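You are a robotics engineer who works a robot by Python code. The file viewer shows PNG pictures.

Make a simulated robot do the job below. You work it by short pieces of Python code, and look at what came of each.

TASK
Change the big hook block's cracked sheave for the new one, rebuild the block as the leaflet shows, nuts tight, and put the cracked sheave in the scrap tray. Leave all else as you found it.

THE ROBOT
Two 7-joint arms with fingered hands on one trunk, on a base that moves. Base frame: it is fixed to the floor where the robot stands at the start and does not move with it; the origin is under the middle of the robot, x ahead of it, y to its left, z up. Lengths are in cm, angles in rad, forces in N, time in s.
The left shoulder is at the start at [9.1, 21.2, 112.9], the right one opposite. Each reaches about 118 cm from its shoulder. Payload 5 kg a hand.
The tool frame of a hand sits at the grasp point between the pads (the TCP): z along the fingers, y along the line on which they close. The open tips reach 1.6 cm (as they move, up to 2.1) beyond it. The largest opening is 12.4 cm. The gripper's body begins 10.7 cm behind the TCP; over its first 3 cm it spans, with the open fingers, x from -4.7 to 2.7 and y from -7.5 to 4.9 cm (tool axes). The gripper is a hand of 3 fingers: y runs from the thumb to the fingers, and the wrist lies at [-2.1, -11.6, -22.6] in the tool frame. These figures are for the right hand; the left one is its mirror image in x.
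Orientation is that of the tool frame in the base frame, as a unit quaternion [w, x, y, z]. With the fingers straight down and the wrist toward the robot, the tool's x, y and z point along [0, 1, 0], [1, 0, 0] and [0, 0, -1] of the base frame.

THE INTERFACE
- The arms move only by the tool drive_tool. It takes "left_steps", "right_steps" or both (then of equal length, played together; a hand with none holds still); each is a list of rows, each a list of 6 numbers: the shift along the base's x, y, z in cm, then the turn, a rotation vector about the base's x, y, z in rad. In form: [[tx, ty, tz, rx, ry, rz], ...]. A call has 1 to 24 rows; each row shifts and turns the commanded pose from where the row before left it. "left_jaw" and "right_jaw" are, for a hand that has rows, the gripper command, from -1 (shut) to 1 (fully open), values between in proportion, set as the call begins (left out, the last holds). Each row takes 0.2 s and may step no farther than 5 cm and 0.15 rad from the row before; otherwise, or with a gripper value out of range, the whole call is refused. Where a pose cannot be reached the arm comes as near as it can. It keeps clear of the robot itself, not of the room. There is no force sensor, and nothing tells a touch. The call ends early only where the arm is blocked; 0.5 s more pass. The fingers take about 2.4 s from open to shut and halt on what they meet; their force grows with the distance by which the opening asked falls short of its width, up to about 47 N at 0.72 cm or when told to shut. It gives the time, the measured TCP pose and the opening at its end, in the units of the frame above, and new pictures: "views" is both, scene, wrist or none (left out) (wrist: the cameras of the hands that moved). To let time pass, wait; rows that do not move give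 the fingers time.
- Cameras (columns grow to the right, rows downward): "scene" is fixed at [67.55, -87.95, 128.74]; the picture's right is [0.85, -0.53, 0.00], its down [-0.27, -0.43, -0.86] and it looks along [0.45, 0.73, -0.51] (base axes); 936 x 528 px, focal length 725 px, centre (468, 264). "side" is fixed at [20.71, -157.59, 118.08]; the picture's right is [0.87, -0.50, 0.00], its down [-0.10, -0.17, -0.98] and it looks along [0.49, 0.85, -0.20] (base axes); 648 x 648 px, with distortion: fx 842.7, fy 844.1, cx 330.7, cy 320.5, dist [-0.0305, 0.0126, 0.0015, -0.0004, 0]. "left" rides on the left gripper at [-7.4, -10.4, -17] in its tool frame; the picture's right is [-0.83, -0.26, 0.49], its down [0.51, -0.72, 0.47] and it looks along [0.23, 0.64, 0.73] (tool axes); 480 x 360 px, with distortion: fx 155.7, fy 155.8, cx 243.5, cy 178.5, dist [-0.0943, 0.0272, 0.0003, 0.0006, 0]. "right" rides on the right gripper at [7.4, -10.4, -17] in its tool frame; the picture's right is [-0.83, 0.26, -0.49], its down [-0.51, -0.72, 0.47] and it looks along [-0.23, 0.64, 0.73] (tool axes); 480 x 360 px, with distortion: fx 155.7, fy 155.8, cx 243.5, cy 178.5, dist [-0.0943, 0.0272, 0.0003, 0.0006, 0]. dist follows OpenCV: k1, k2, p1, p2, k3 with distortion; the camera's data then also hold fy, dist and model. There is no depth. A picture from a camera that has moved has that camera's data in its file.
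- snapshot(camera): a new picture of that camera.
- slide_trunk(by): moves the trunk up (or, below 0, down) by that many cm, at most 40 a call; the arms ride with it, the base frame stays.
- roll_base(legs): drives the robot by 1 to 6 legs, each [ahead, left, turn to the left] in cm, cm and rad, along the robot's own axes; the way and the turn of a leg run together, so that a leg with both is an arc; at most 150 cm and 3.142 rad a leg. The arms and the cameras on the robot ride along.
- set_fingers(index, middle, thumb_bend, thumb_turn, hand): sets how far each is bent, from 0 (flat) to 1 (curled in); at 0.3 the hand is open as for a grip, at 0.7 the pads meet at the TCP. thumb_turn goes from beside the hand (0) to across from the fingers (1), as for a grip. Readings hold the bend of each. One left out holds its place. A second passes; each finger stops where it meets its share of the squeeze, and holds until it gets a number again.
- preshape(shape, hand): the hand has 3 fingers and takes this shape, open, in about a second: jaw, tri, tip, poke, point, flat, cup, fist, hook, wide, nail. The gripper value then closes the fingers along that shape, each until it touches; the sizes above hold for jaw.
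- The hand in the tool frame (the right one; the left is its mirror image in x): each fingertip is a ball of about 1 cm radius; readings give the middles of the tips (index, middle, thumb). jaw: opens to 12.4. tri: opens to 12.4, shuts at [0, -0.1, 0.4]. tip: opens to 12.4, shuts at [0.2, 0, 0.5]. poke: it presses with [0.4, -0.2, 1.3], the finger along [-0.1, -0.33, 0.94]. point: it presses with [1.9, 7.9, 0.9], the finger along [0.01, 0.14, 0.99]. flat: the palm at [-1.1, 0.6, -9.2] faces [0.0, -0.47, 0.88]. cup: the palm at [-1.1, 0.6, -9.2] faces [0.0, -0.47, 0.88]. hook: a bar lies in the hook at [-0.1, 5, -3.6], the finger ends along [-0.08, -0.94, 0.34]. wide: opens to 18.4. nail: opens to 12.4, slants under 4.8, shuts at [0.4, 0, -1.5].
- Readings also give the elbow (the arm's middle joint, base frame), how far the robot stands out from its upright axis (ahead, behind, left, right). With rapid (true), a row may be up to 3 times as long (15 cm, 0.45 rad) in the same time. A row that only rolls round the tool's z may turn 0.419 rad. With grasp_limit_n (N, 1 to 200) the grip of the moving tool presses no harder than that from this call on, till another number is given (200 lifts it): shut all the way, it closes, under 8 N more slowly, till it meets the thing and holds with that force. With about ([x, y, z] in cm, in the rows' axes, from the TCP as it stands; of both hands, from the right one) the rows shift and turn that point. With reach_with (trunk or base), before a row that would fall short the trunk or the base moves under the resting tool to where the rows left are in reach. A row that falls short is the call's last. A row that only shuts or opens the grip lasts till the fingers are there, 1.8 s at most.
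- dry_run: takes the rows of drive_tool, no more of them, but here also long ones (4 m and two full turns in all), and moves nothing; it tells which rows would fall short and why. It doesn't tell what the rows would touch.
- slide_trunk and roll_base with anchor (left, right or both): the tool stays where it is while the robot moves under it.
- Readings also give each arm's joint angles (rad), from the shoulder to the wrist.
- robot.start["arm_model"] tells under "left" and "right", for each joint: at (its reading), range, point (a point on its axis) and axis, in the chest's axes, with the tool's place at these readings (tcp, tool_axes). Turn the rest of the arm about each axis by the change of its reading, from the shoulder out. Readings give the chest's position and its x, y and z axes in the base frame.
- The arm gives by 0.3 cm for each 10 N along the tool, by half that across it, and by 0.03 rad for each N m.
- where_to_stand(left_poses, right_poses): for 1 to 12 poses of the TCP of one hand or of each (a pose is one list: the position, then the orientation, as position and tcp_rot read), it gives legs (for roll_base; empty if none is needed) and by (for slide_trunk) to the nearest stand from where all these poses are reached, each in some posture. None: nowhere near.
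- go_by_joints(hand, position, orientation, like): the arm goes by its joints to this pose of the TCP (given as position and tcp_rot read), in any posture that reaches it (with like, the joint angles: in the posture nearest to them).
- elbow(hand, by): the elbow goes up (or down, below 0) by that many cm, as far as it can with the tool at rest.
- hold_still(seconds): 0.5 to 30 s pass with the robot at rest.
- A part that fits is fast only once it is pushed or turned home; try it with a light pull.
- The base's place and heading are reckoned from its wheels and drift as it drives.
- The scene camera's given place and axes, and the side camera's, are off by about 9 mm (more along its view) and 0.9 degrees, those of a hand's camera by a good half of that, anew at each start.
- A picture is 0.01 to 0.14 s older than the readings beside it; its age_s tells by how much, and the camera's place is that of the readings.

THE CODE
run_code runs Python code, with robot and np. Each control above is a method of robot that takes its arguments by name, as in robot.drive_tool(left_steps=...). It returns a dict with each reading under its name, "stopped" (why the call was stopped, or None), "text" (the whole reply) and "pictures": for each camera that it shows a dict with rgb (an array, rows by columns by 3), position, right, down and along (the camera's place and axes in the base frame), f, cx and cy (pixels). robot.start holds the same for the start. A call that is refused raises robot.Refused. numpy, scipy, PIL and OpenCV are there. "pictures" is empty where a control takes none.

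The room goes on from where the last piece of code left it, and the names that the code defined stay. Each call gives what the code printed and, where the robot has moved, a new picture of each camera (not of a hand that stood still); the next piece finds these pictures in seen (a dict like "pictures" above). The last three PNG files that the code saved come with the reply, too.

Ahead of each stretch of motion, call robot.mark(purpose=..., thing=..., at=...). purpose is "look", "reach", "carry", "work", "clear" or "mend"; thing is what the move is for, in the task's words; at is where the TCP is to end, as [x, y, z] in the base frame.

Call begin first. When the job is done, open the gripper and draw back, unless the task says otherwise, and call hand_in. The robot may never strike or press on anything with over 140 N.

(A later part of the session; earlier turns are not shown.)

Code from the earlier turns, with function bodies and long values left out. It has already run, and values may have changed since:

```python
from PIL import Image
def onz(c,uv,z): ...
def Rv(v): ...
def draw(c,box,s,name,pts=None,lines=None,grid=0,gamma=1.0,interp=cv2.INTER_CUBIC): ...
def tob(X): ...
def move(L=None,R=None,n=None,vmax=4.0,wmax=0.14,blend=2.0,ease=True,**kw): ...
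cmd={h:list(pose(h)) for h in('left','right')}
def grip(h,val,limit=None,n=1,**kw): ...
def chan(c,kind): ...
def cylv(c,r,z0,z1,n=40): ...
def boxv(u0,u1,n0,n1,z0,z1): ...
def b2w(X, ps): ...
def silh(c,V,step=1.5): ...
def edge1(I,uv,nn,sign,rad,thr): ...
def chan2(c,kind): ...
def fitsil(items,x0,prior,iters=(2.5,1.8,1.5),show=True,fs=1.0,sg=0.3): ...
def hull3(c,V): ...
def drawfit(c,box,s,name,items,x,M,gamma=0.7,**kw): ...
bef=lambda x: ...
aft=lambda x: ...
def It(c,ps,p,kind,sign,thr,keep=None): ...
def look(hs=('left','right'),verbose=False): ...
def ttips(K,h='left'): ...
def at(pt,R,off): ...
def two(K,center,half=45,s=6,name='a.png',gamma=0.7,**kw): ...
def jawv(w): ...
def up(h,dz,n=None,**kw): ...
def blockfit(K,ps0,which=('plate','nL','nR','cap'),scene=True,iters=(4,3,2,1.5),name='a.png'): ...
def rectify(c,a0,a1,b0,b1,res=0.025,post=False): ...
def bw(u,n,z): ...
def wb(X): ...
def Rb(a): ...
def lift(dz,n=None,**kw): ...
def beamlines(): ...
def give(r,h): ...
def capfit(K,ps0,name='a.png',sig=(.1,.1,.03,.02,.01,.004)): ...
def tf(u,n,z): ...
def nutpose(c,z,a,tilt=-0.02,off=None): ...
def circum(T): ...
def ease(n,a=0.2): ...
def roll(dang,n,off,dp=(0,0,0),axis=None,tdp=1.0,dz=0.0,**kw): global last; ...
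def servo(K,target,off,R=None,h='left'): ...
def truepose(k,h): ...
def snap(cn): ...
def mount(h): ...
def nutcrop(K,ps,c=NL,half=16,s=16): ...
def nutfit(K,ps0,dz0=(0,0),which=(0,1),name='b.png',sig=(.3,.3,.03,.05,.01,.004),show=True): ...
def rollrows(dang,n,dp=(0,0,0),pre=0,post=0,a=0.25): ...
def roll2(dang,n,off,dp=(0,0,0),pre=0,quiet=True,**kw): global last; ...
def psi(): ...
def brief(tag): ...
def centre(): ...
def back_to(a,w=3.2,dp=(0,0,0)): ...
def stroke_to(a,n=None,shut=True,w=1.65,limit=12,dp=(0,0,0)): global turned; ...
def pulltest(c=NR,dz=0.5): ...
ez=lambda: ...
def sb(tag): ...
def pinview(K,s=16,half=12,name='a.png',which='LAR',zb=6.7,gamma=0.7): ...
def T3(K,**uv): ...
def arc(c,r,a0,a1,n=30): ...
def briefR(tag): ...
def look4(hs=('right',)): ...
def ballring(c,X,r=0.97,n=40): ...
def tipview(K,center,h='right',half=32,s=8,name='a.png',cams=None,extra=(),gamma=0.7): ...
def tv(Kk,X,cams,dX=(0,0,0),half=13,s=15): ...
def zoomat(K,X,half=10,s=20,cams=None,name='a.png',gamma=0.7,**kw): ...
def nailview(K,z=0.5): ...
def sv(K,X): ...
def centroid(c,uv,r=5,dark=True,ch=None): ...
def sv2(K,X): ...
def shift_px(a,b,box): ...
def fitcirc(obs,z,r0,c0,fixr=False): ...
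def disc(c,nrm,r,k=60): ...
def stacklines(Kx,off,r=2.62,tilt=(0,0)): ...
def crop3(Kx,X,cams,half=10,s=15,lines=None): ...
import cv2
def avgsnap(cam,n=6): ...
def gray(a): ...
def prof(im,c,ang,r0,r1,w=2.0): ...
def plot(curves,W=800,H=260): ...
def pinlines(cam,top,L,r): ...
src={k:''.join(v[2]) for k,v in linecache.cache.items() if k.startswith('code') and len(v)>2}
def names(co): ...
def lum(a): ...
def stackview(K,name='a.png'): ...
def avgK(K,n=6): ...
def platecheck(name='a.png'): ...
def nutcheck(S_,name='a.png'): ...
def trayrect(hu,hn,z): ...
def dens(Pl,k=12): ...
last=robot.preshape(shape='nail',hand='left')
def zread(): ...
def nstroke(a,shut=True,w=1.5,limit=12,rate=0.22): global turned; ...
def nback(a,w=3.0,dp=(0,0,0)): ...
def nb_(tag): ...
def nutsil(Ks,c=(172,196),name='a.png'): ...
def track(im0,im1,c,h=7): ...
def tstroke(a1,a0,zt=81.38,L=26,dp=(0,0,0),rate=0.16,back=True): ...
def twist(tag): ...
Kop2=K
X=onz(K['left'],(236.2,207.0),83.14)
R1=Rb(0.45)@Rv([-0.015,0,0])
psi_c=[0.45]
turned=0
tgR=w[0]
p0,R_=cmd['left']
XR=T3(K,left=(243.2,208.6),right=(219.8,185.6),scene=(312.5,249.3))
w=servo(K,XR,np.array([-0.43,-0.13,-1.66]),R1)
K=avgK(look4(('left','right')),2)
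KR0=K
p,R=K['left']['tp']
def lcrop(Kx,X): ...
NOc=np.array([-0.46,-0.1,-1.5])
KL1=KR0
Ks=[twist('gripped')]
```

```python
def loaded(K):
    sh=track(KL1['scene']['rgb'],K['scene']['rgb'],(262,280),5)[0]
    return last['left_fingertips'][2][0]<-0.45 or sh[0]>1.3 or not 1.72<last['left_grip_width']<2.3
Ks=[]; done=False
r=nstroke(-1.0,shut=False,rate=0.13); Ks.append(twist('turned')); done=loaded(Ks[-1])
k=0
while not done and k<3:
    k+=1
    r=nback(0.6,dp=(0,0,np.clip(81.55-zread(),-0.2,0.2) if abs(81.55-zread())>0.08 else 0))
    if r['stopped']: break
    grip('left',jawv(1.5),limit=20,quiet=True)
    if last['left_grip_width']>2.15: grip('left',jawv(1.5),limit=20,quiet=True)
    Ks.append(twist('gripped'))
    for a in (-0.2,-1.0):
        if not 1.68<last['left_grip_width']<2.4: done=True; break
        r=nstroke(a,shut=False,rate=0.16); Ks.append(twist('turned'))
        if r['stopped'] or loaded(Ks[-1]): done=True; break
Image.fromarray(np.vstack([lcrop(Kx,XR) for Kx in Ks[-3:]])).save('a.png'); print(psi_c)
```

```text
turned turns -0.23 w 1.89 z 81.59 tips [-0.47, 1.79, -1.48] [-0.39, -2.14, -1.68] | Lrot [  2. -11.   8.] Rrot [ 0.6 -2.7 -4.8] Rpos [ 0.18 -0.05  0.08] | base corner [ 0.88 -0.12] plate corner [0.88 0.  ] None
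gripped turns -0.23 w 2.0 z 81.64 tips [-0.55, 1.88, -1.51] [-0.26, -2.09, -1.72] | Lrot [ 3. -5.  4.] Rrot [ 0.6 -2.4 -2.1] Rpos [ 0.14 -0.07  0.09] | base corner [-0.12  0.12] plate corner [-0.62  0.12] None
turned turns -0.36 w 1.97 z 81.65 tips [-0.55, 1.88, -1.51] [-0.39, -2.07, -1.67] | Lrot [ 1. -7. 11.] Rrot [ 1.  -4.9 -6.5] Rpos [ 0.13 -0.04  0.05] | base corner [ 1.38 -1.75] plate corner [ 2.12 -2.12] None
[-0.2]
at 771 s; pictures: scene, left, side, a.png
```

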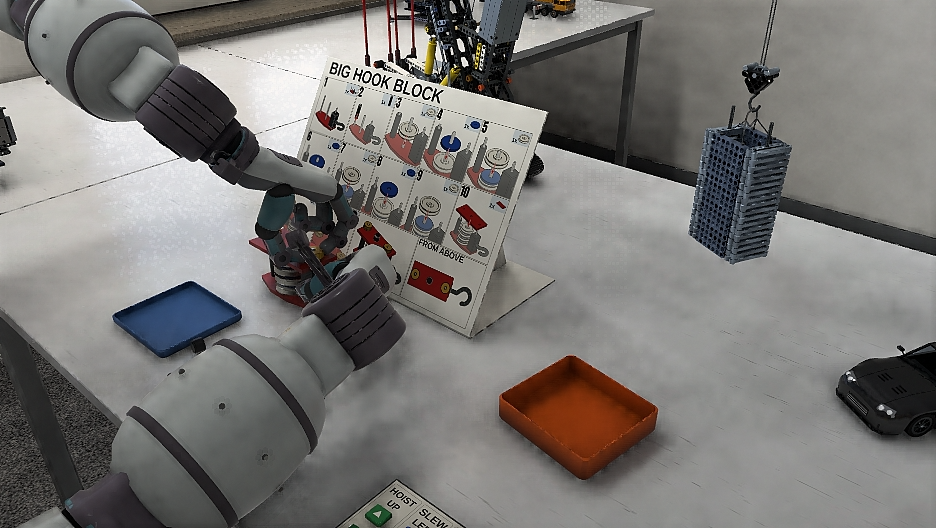

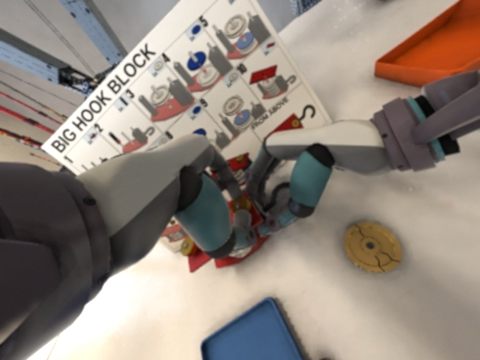

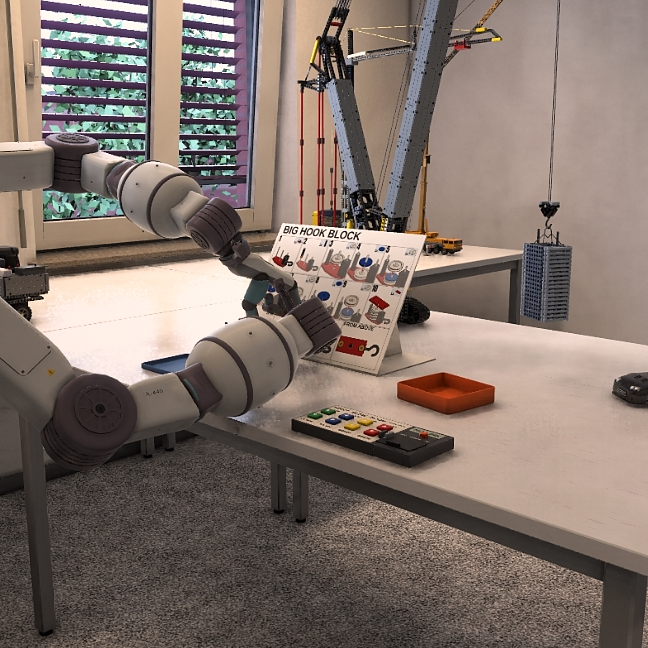

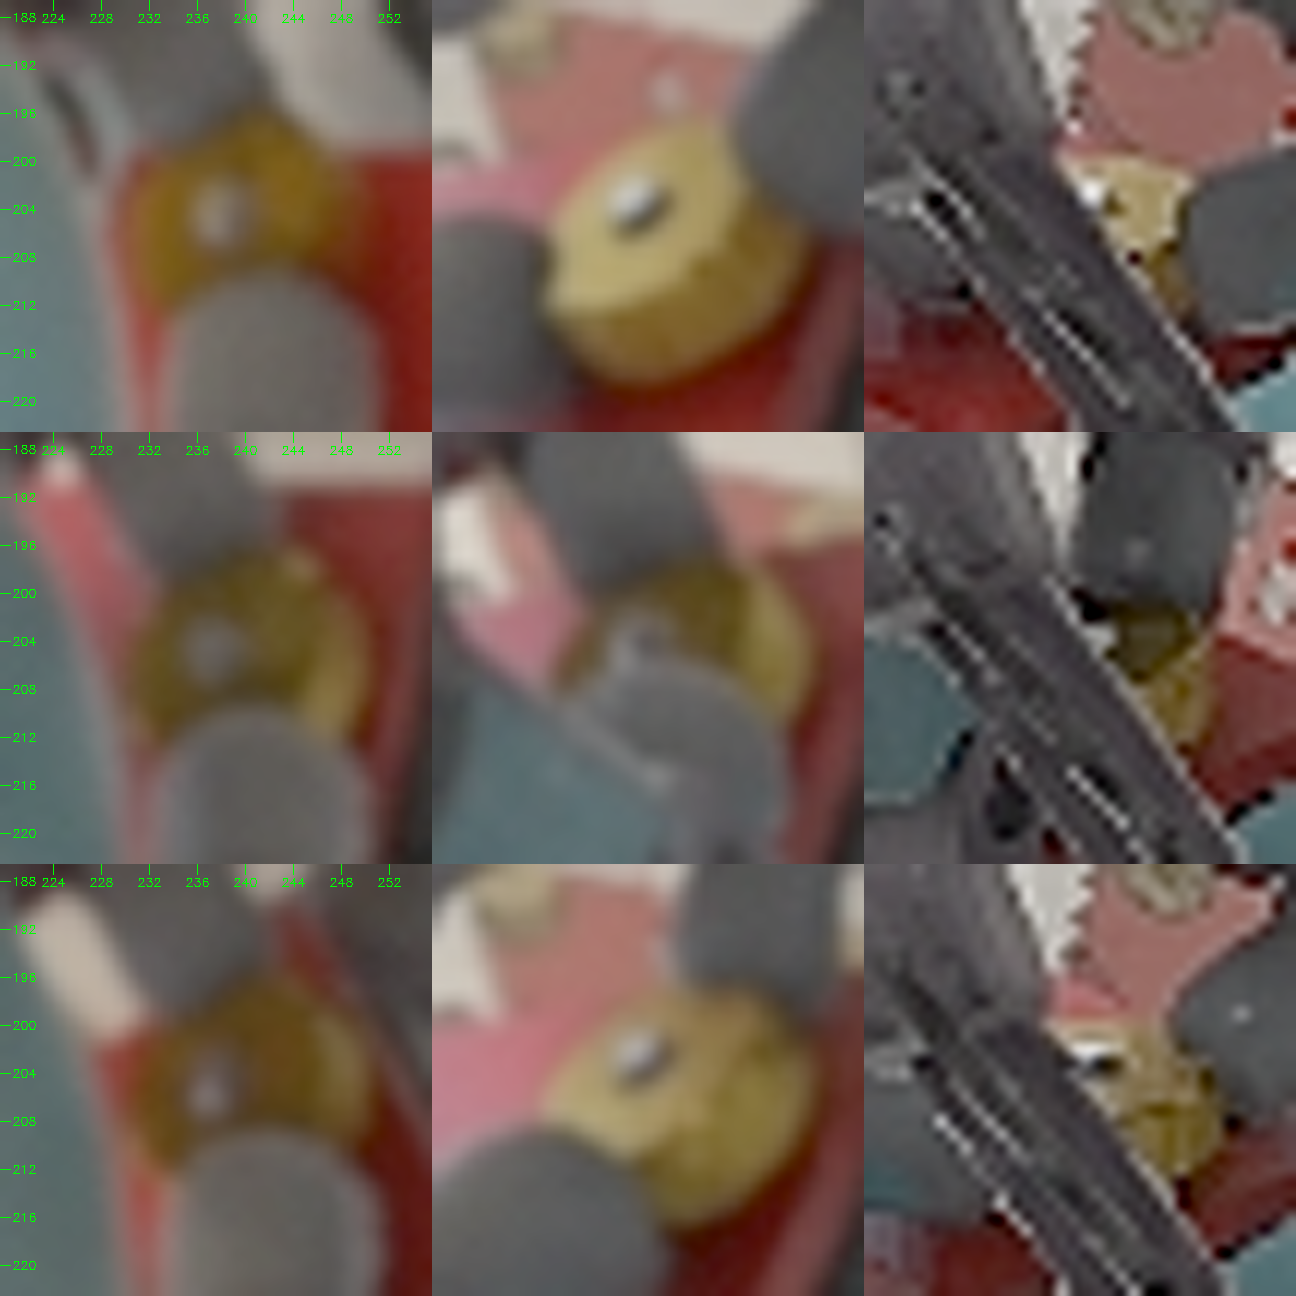

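```python
def yawpx(K): return track(KL1['scene']['rgb'],K['scene']['rgb'],(262,280),5)[0]
def track(im0,im1,c,h=7,m_=10):
    a=lum(im0).astype(np.float32); b=lum(im1).astype(np.float32); s=8
    A=cv2.resize(a[c[1]-h:c[1]+h+1,c[0]-h:c[0]+h+1],None,fx=s,fy=s,interpolation=cv2.INTER_CUBIC)
    Bq=cv2.resize(b[c[1]-h-m_:c[1]+h+m_+1,c[0]-h-m_:c[0]+h+m_+1],None,fx=s,fy=s,interpolation=cv2.INTER_CUBIC)
    m=cv2.matchTemplate(Bq,A,cv2.TM_CCOEFF_NORMED); _,v,_,l=cv2.minMaxLoc(m); return np.round(np.array(l)/s-m_,2),round(v,2)
Ks=[]
for a in (-0.5,-0.8):
    d=a-psi_c[0]; psi_c[0]=a; turned+=d
    r=roll2(d,4,NOc,left_jaw=jawv(1.42),grasp_limit_n=26); Ks.append(twist('turned'))
    if r['stopped'] or not 1.72<r['left_grip_width']<2.3 or yawpx(Ks[-1])[0]>5: break
Image.fromarray(np.vstack([lcrop(Kx,XR) for Kx in Ks[-3:]])).save('a.png'); print(psi_c,last['right_fingertips'])
```

```text
turned turns -0.41 w 1.94 z 81.63 tips [-0.45, 1.84, -1.48] [-0.39, -2.07, -1.67] | Lrot [ 6. -6. 11.] Rrot [ 0.8 -5.2 -7.1] Rpos [ 0.12 -0.05  0.04] | base corner [ 2.12 -1.88] plate corner [ 2.88 -2.  ] None
turned turns -0.45 w 1.94 z 81.61 tips [-0.52, 1.96, -1.48] [-0.39, -2.07, -1.67] | Lrot [ 5. -7. 18.] Rrot [ 0.1 -4.  -9.4] Rpos [ 0.18 -0.03  0.06] | base corner [ 3.88 -2.5 ] plate corner [ 4.75 -2.62] None
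[-0.8] [[0.72, 2.14, 0.34], [-1.64, 2.07, 0.42], [0.3, -2.3, 0.43]]
at 773 s; pictures: scene, left, side, a.png
```

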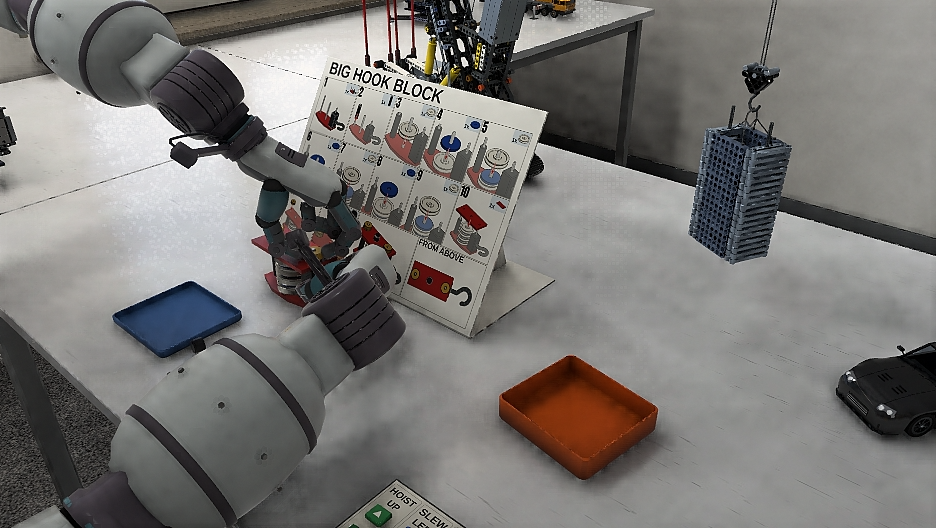

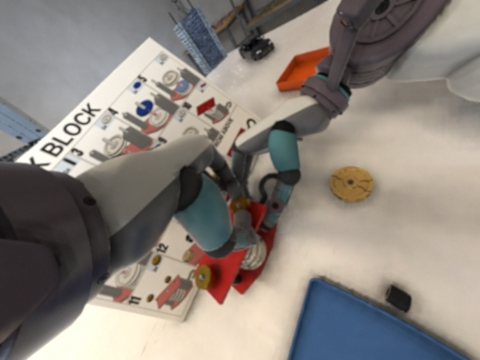

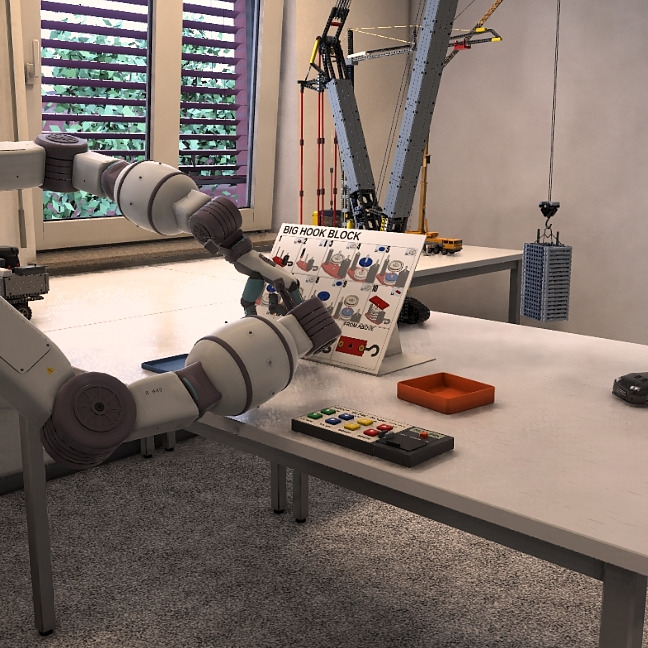

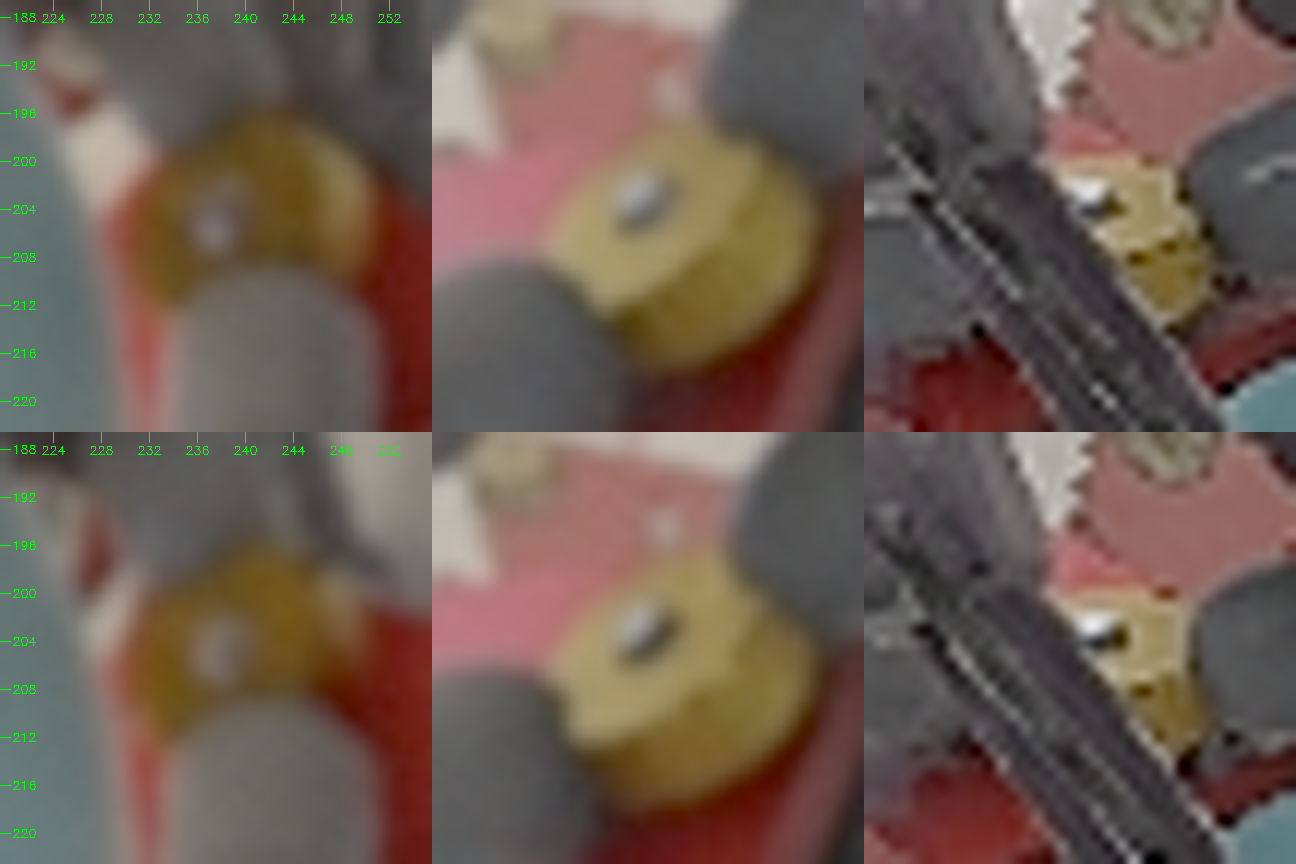

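```python
Ks=[]
d=-1.05-psi_c[0]; psi_c[0]=-1.05; turned+=d
r=roll2(d,4,NOc); Ks.append(twist('turned')); print(last['right_fingertips'])
r=nback(0.5); Ks.append(twist('open')); print(last['right_fingertips'])
Image.fromarray(np.vstack([lcrop(Kx,XR) for Kx in Ks[-3:]])).save('a.png')
```

```text
turned turns -0.49 w 1.82 z 81.46 tips [-0.51, 1.62, -1.51] [-0.12, -1.94, -1.63] | Lrot [ 1. -9. 14.] Rrot [-0.  -2.8 -5.8] Rpos [ 0.17 -0.07 -0.  ] | base corner [ 2.38 -0.62] plate corner [1.38 0.25] None
[[0.72, 2.14, 0.34], [-1.55, 2.06, 0.53], [0.28, -2.32, 0.43]]
open turns -0.49 w 3.01 z 81.75 tips [-0.4, 2.37, -1.53] [-0.27, -2.58, -1.59] | Lrot [-2. -5.  9.] Rrot [-0.3 -2.9 -2.6] Rpos [ 0.16 -0.05  0.02] | base corner [1.38 0.  ] plate corner [0.75 1.  ] None
[[0.72, 2.14, 0.34], [-1.55, 2.06, 0.53], [0.2, -2.34, 0.31]]
at 778 s; pictures: scene, left, side, a.png
```

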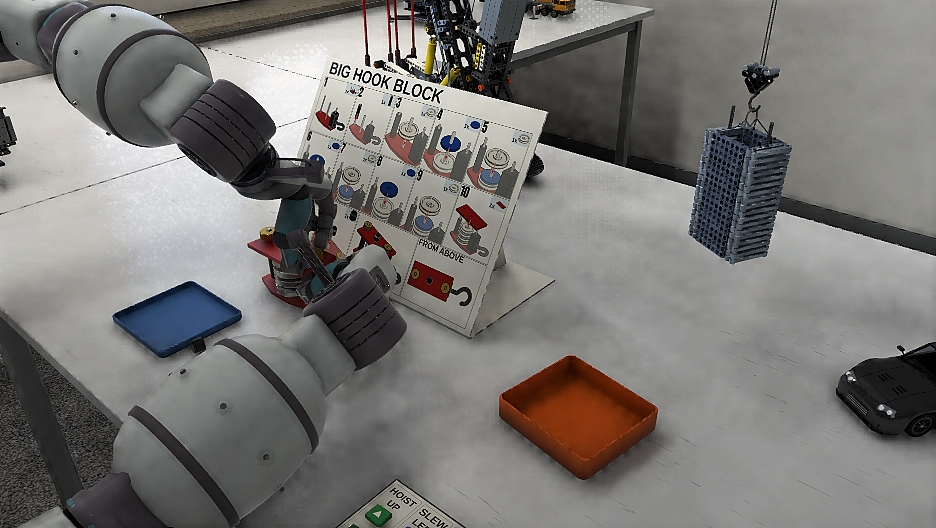

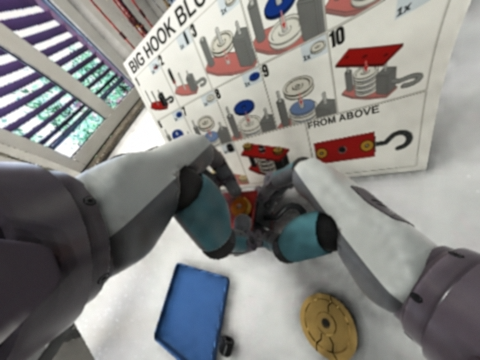

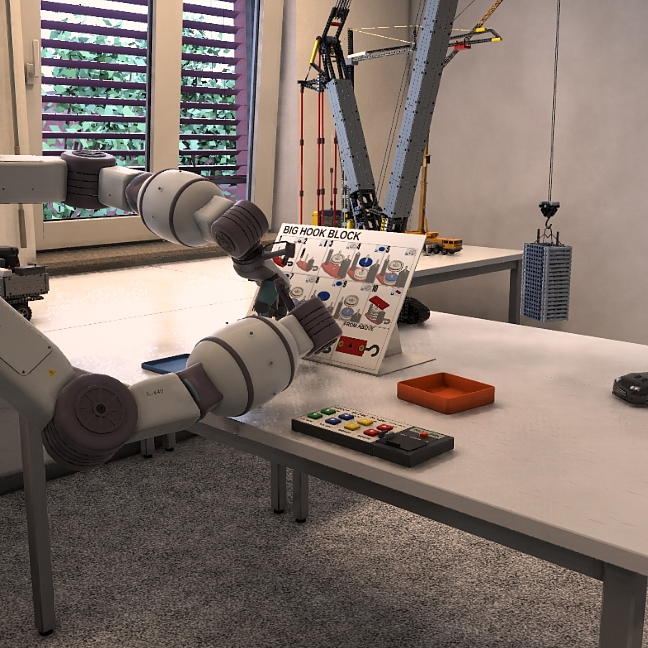

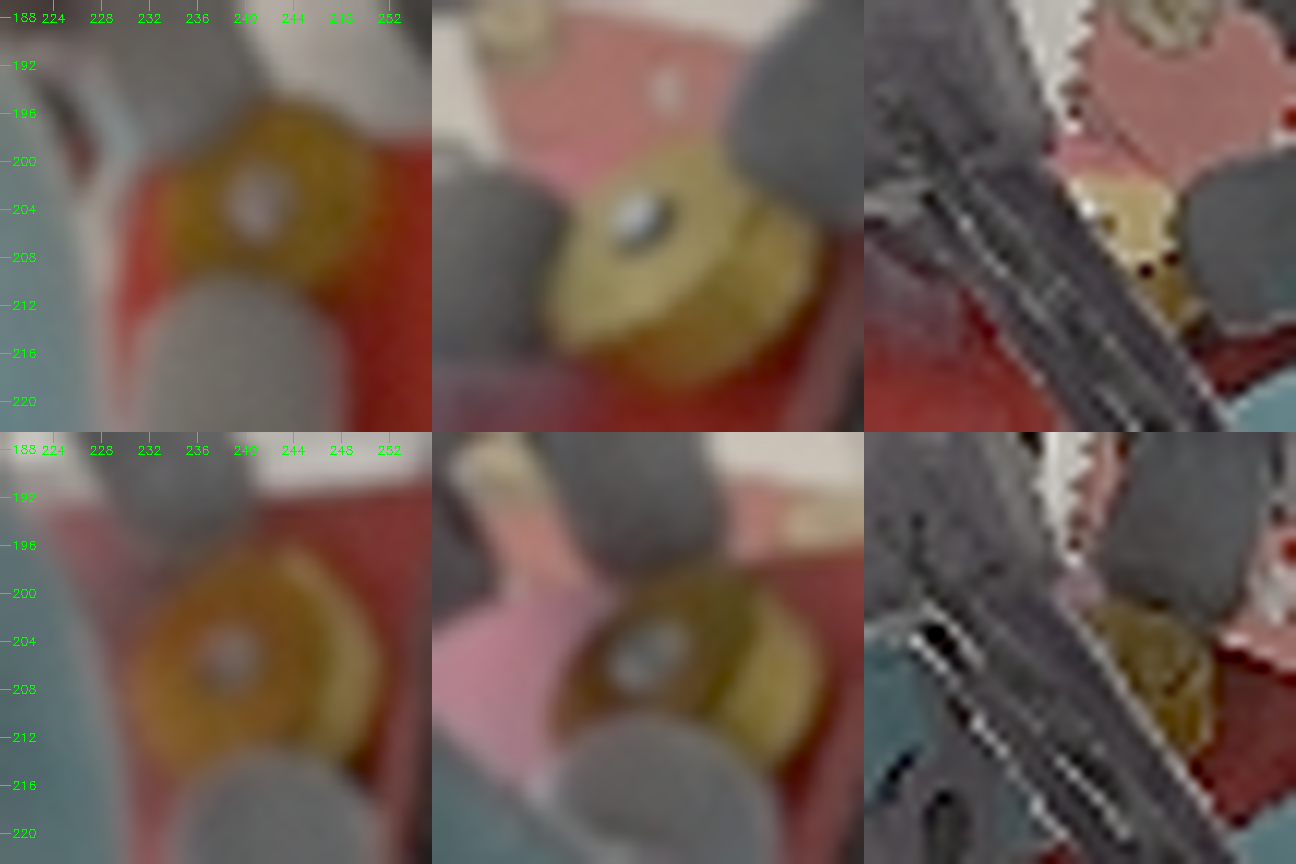

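```python
up('left',-0.14,n=1,quiet=True)
grip('left',jawv(1.42),limit=30,quiet=True)
if last['left_grip_width']>2.15: grip('left',jawv(1.42),limit=30,quiet=True)
Ks=[twist('gripped')]
for a in (0.25,0.0,-0.25):
    if not 1.86<last['left_grip_width']<2.3: break
    r=nstroke(a,shut=False,rate=0.1); Ks.append(twist('turned'))
    if r['stopped'] or yawpx(Ks[-1])[0]>7 or (len(Ks)>2 and yawpx(Ks[-1])[0]<yawpx(Ks[-2])[0]+0.2): break
Image.fromarray(np.vstack([lcrop(Kx,XR) for Kx in Ks[-3:]])).save('a.png'); print(psi_c,last['right_fingertips'])
```

```text
gripped turns -0.49 w 1.99 z 81.49 tips [-0.57, 1.85, -1.46] [-0.34, -2.13, -1.67] | Lrot [ 3. -5.  7.] Rrot [ 0.2 -3.6 -2. ] Rpos [ 0.16 -0.04  0.07] | base corner [ 1.38 -0.38] plate corner [1. 0.] None
turned turns -0.53 w 1.9 z 81.41 tips [-0.48, 1.77, -1.53] [-0.38, -2.09, -1.77] | Lrot [ 5. -3. 16.] Rrot [ 0.4 -2.8 -3.4] Rpos [ 0.14 -0.06  0.06] | base corner [ 1.5  -1.12] plate corner [ 2.12 -1.25] None
turned turns -0.57 w 1.87 z 81.53 tips [-0.54, 1.81, -1.42] [-0.68, -2.05, -1.69] | Lrot [ 6. -6. 11.] Rrot [ 0.3 -5.1 -9.6] Rpos [ 0.13 -0.05  0.05] | base corner [ 3.88 -2.88] plate corner [ 5. -3.] None
turned turns -0.61 w 1.88 z 81.54 tips [-0.74, 1.81, -1.49] [-0.33, -1.98, -1.8] | Lrot [ 4. -1.  9.] Rrot [-0.2 -5.  -8.6] Rpos [-0.01 -0.02  0.13] | base corner [ 2.62 -2.38] plate corner [ 3.25 -3.12] None
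[-0.25] [[0.78, 2.24, 0.46], [-1.55, 2.06, 0.53], [0.41, -2.26, 0.17]]
at 783 s; pictures: scene, left, side, a.png
```

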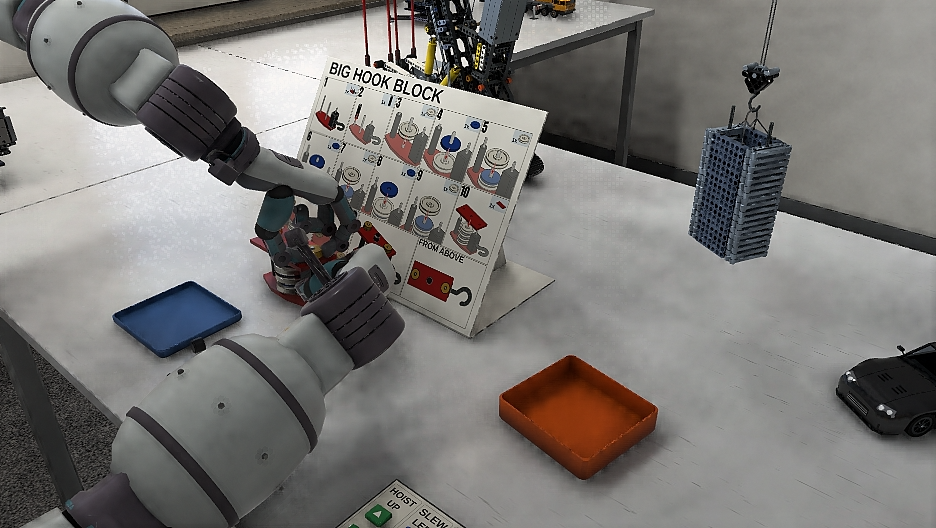

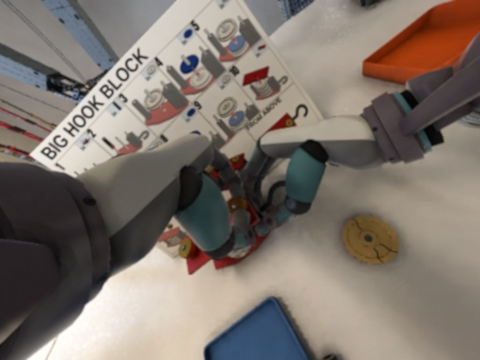

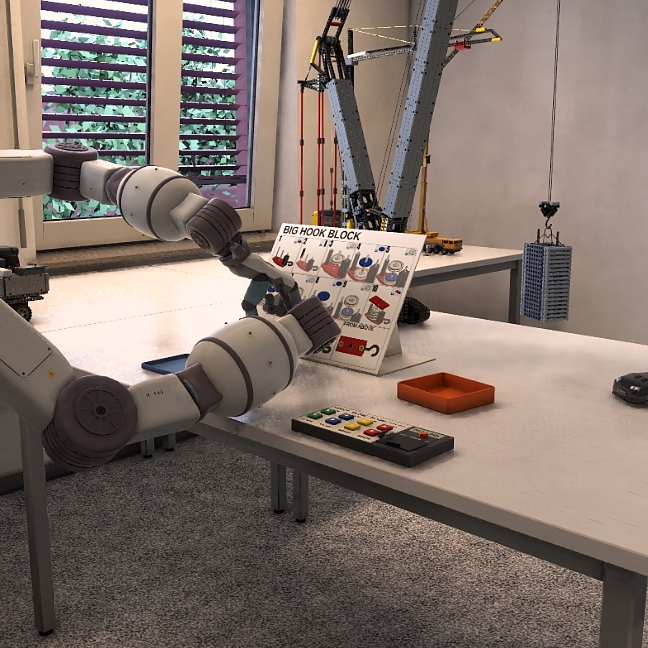

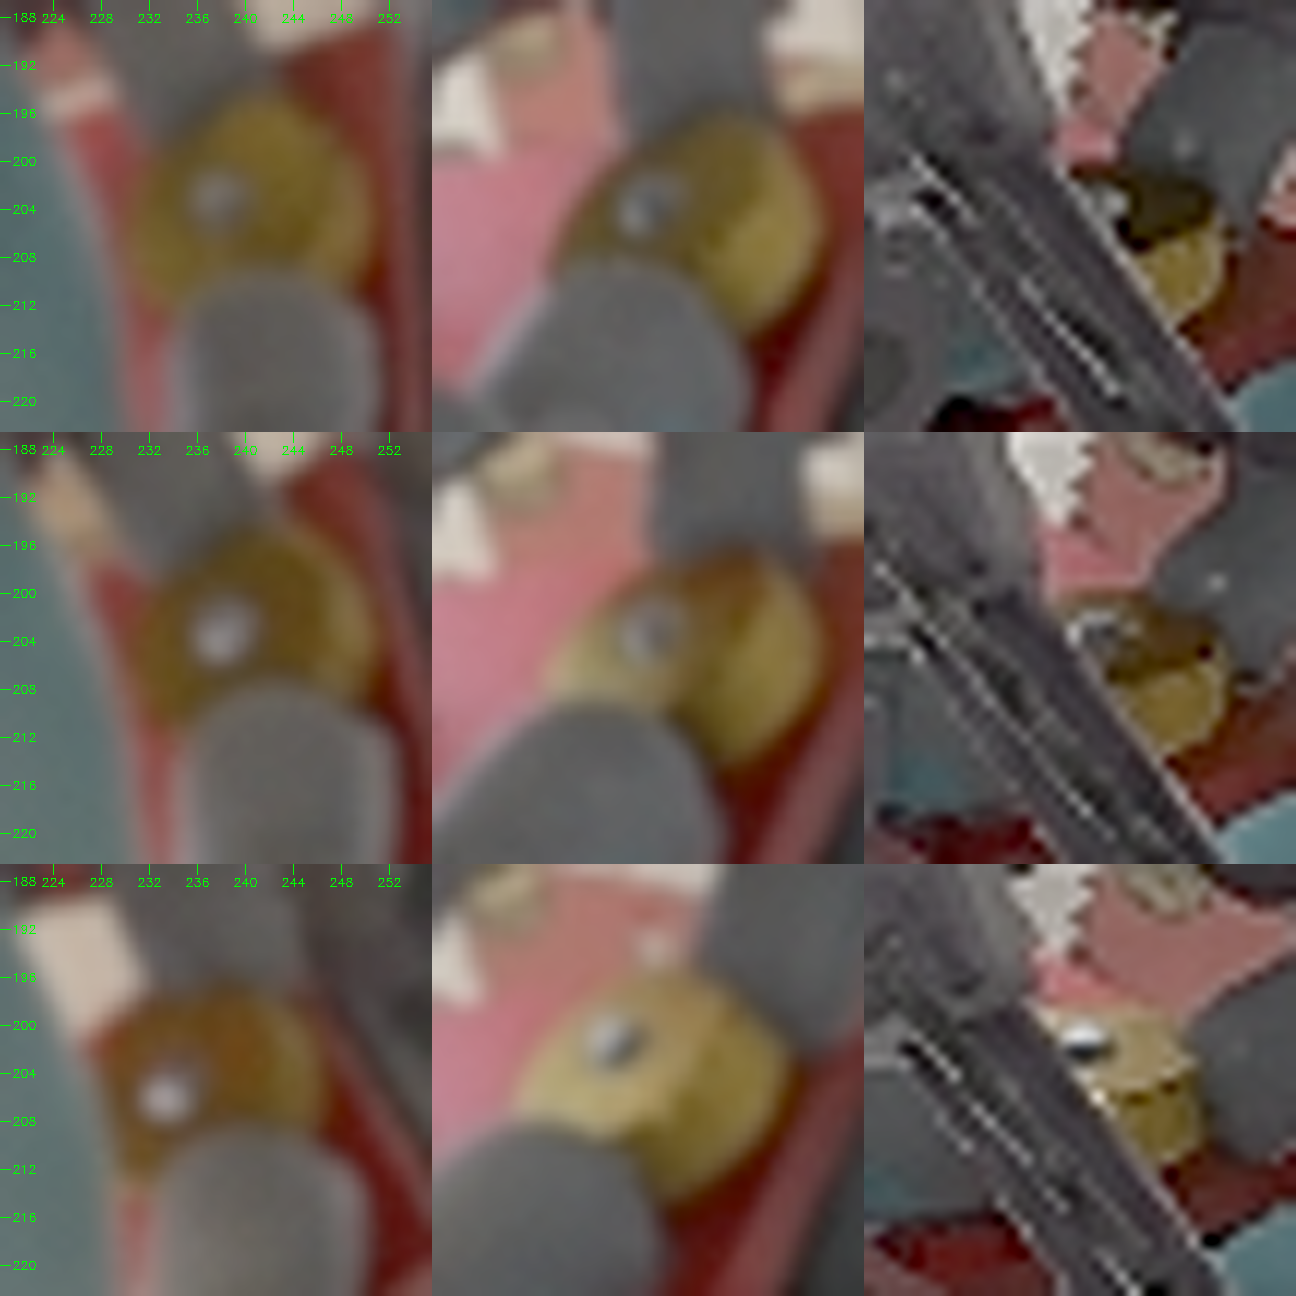

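```python
robot.mark(purpose='clear',thing='first nut',at=[float(v) for v in cmd['left'][0]+[0,0,2.8]])
grip('left',jawv(3.3),limit=26,quiet=True); nb_('open')
K=avgK(look4(('left','right')),2)
XL=X+[0.2,-0.05,0.05]
R1=Rb(0.45)@Rv([-0.015,0,0]); psi_c=[0.45]; turned=0
w=servo(K,XL,np.array([-0.45,-0.12,-1.62]),R1); tgL=w[0]
robot.mark(purpose='reach',thing='second nut',at=[float(v) for v in tgL])
p0,R_=cmd['left']
move(L=[(p0+[0,0,2.9],R_),(tgL+[0,0,3.0],R1),(tgL+[0,0,1.7],R1)],n=12,blend=1.2,quiet=True); nb_('over')
K=avgK(look4(('left','right')),3)
p,R=K['left']['tp']; print('nut in tool',R.T@(XL-p))
zoomat(K,[XL,XR],half=14,s=14,cams=['left','right','scene'],name='a.png')
```

```text
open t 785.0 w 3.44 z 81.35 err [-0.14  0.5   0.44] tips [-0.44, 2.69, -1.5] [-0.3, -2.8, -1.62] q6 -1.208 elb 113.63 Rw 2.38 None
left true [ 3.74 -1.34  6.32] minus cmd (u,n,z) [-0.55  0.07  0.57] rot [1.35 0.09 6.89] n 223
right true [ 5.11 -1.57  3.16] minus cmd (u,n,z) [ 0.13 -0.05 -0.  ] rot [-0.56 -2.59 -4.04] n 224
over t 787.8 w 3.42 z 83.2 err [-0.24  0.5   0.49] tips [-0.44, 2.69, -1.5] [-0.3, -2.8, -1.62] q6 -1.655 elb 114.55 Rw 2.39 None
left true [-5.57 -1.88  8.18] minus cmd (u,n,z) [-0.41 -0.03  0.63] rot [ 0.41 -0.3   7.1 ] n 256
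right true [ 5.12 -1.59  3.18] minus cmd (u,n,z) [ 0.14 -0.07  0.02] rot [-0.41 -3.06 -1.4 ] n 281
nut in tool [-0.38 -0.    0.14]
at 788 s; pictures: scene, left, side, a.png
```

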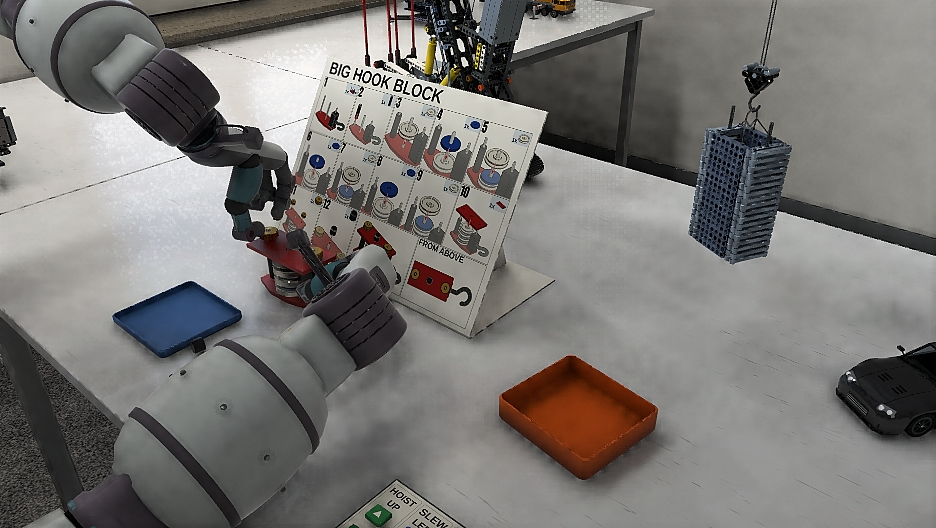

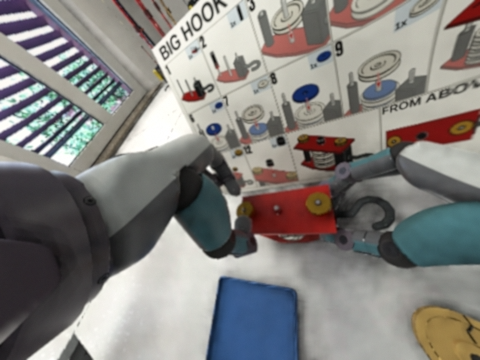

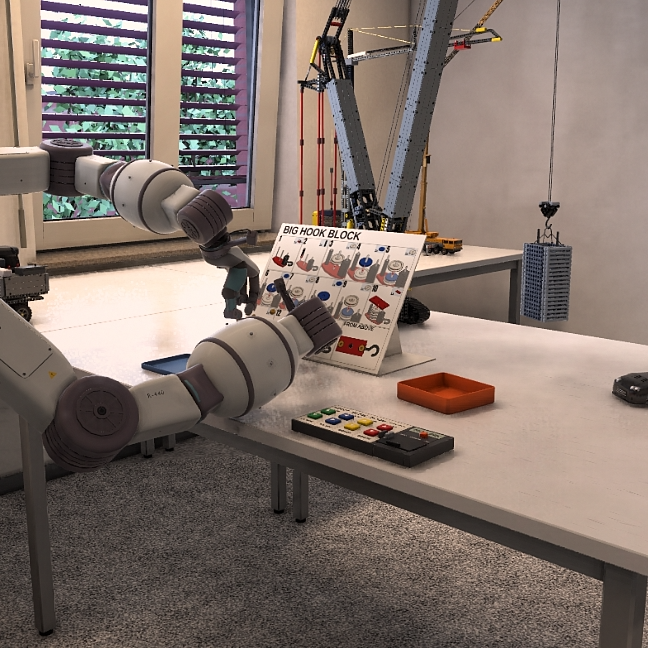

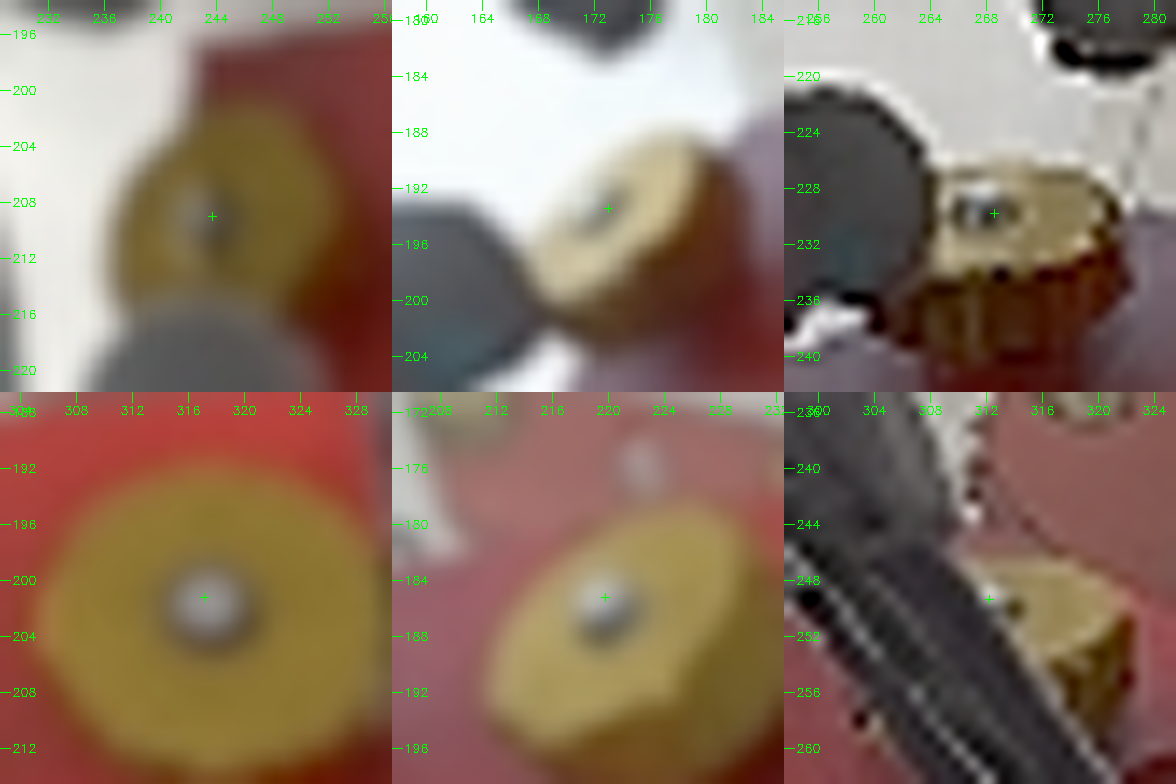

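```python
import inspect
print(list(src.keys())[:80] if isinstance(src,dict) else type(src))
XL=T3(K,left=(243.5,209.3),right=(172.6,193.6),scene=(267.8,229.6))
print(XL)
print(cmd)
```

```text
['code0', 'code1', 'code2', 'code3', 'code4', 'code5', 'code6', 'code7', 'code8', 'code9', 'code10', 'code11', 'code12', 'code13', 'code14', 'code15', 'code16', 'code17', 'code18', 'code19', 'code20', 'code21', 'code22', 'code23', 'code24', 'code25', 'code26', 'code27', 'code28', 'code29', 'code30', 'code31', 'code32', 'code33', 'code34', 'code35', 'code36', 'code37', 'code38', 'code39', 'code40', 'code41', 'code42', 'code43', 'code44', 'code45', 'code46', 'code47', 'code48', 'code49', 'code50', 'code51', 'code52', 'code53', 'code54', 'code55', 'code56', 'code57', 'code58', 'code59', 'code60', 'code61', 'code62', 'code63', 'code64', 'code65', 'code66', 'code67', 'code68', 'code69', 'code70', 'code71', 'code72', 'code73', 'code74', 'code75', 'code76', 'code77', 'code78', 'code79']
[91.85  4.21 83.23] blk [-5.14 -0.69  8.07] [[-0.1, 0.1], [-0.1, 0.0], [0.3, 0.1]]
[91.85  4.21 83.23]
{'left': [array([91.83,  4.12, 82.71]), array([[-0.67,  0.74,  0.01],
       [ 0.74,  0.67,  0.02],
       [ 0.01,  0.01, -1.  ]])], 'right': [array([95.2 , -5.45, 78.31]), array([[-0.16,  0.95, -0.28],
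       [ 0.47,  0.32,  0.82],
       [ 0.87,  0.  , -0.5 ]])]}
at 788 s; pictures: none, as the robot has not moved
```

```python
import re
print(src['code8']); 
def show(k,nm):
    s=src[k]; i=s.index('def '+nm); j=i
    ls=s[i:].split('\n'); out=[ls[0]]
    for l in ls[1:]:
        if l and not l.startswith(' '): break
        out.append(l)
    print('\n'.join(out))
for k,nm in [('code18','grip'),('code21','at('),('code53','servo'),('code63','brief'),('code91','T3'),('code113','look4'),('code119','zoomat')]: show(k,nm)
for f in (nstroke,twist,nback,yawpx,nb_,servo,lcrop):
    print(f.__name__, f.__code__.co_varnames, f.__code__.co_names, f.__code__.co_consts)
```

```text
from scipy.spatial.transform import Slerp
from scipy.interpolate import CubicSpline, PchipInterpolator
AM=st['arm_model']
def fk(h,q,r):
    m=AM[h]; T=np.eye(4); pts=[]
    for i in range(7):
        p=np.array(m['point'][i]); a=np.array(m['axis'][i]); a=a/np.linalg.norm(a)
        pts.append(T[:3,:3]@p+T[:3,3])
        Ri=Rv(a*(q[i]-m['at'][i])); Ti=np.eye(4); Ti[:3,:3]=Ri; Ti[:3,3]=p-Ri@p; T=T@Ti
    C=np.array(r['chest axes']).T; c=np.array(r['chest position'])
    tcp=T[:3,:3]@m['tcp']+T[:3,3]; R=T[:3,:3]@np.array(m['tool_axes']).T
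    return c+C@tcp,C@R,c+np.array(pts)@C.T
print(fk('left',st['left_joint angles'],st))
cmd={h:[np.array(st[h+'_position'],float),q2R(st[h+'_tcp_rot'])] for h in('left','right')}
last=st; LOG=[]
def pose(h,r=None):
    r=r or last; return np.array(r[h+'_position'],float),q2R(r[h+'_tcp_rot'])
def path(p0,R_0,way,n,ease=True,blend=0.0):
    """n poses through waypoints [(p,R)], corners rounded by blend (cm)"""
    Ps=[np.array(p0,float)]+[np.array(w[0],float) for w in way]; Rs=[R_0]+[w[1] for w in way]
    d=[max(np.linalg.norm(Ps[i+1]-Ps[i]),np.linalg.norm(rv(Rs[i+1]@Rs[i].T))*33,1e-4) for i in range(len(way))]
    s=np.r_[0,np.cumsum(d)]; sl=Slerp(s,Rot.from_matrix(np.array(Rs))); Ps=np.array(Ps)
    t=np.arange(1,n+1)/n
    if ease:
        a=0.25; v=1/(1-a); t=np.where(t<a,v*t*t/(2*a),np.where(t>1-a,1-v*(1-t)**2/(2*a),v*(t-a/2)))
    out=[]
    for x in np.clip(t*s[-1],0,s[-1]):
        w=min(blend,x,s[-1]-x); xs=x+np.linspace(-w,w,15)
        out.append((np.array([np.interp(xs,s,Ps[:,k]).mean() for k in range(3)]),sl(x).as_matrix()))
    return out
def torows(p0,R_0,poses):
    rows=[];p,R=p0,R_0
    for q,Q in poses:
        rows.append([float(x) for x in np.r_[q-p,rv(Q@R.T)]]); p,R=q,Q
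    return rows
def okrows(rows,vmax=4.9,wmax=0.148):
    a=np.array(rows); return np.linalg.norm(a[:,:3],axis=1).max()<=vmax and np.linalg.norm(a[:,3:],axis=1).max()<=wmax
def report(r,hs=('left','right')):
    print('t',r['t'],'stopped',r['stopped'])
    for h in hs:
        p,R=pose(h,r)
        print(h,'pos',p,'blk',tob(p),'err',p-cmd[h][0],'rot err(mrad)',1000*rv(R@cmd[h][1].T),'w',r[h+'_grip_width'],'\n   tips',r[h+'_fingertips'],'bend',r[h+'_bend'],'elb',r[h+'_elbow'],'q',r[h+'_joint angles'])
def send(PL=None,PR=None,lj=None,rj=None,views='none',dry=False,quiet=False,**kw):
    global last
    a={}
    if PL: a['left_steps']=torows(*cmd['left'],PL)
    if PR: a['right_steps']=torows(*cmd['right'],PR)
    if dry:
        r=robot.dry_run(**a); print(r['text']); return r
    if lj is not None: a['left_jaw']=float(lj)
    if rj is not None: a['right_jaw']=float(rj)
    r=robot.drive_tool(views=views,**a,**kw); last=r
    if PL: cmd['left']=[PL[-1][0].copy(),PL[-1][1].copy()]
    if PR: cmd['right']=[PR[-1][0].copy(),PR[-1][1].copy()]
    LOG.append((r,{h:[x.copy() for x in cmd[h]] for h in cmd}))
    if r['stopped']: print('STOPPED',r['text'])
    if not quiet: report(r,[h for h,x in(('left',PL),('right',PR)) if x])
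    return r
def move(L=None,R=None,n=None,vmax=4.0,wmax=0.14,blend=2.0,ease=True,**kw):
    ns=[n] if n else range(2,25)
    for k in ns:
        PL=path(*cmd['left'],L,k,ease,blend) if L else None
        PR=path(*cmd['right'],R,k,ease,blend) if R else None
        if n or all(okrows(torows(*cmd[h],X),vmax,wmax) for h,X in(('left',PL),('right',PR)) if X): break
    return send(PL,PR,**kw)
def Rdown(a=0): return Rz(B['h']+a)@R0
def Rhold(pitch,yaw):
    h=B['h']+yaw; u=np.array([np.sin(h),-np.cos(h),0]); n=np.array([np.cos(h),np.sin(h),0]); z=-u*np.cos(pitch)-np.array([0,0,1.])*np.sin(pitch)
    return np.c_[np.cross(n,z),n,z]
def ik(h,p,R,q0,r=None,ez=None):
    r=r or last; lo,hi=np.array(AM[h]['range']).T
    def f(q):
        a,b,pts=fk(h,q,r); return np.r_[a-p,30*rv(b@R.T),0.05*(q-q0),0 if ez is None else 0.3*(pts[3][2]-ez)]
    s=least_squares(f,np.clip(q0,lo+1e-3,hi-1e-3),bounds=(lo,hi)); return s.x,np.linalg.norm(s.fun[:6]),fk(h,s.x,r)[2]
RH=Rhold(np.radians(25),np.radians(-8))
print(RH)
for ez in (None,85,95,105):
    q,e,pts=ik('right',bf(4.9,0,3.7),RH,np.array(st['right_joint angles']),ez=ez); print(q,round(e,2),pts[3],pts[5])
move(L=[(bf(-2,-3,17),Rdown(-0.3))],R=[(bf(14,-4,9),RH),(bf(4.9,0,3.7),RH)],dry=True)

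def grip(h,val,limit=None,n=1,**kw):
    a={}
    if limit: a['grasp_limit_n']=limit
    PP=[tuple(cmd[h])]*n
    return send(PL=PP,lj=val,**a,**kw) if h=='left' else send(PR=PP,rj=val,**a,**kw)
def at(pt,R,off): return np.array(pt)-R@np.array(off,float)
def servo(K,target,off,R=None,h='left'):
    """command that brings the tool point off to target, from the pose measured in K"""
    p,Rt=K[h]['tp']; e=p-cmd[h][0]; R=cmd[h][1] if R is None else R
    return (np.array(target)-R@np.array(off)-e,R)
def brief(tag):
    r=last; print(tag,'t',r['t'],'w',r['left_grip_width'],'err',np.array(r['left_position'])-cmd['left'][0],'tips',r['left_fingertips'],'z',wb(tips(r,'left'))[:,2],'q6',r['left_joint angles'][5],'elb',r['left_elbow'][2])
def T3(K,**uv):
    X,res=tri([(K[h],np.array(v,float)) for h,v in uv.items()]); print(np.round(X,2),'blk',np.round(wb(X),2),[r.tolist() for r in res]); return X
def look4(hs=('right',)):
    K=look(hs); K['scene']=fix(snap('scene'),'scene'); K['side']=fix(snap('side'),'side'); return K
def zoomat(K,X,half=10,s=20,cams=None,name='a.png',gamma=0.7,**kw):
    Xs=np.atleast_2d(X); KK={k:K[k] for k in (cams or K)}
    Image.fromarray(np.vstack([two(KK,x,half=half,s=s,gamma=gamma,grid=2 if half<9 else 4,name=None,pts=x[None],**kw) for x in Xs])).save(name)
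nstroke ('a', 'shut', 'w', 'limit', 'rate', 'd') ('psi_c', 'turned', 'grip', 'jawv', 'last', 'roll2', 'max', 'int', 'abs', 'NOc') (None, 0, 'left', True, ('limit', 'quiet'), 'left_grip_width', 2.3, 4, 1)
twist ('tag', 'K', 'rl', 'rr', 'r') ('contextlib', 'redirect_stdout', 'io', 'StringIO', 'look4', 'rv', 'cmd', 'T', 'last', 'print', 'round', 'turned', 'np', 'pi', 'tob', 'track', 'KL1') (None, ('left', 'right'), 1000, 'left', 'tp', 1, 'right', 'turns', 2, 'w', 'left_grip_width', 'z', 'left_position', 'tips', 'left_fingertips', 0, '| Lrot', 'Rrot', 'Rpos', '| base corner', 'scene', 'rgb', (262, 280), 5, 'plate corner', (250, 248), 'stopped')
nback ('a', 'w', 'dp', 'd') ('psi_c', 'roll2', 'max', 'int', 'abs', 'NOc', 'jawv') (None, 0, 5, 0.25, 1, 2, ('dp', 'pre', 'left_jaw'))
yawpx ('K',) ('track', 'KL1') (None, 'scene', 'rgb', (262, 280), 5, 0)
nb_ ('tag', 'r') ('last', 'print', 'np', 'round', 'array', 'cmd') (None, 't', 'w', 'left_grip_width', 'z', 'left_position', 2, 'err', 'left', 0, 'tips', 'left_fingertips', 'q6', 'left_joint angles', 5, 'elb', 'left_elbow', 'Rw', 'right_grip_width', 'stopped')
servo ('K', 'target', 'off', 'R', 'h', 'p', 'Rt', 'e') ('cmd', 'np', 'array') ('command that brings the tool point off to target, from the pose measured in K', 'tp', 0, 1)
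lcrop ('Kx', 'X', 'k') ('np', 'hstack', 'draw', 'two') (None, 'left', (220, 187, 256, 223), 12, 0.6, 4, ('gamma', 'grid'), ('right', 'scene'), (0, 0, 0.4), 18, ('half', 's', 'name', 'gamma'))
at 788 s; pictures: none, as the robot has not moved
```

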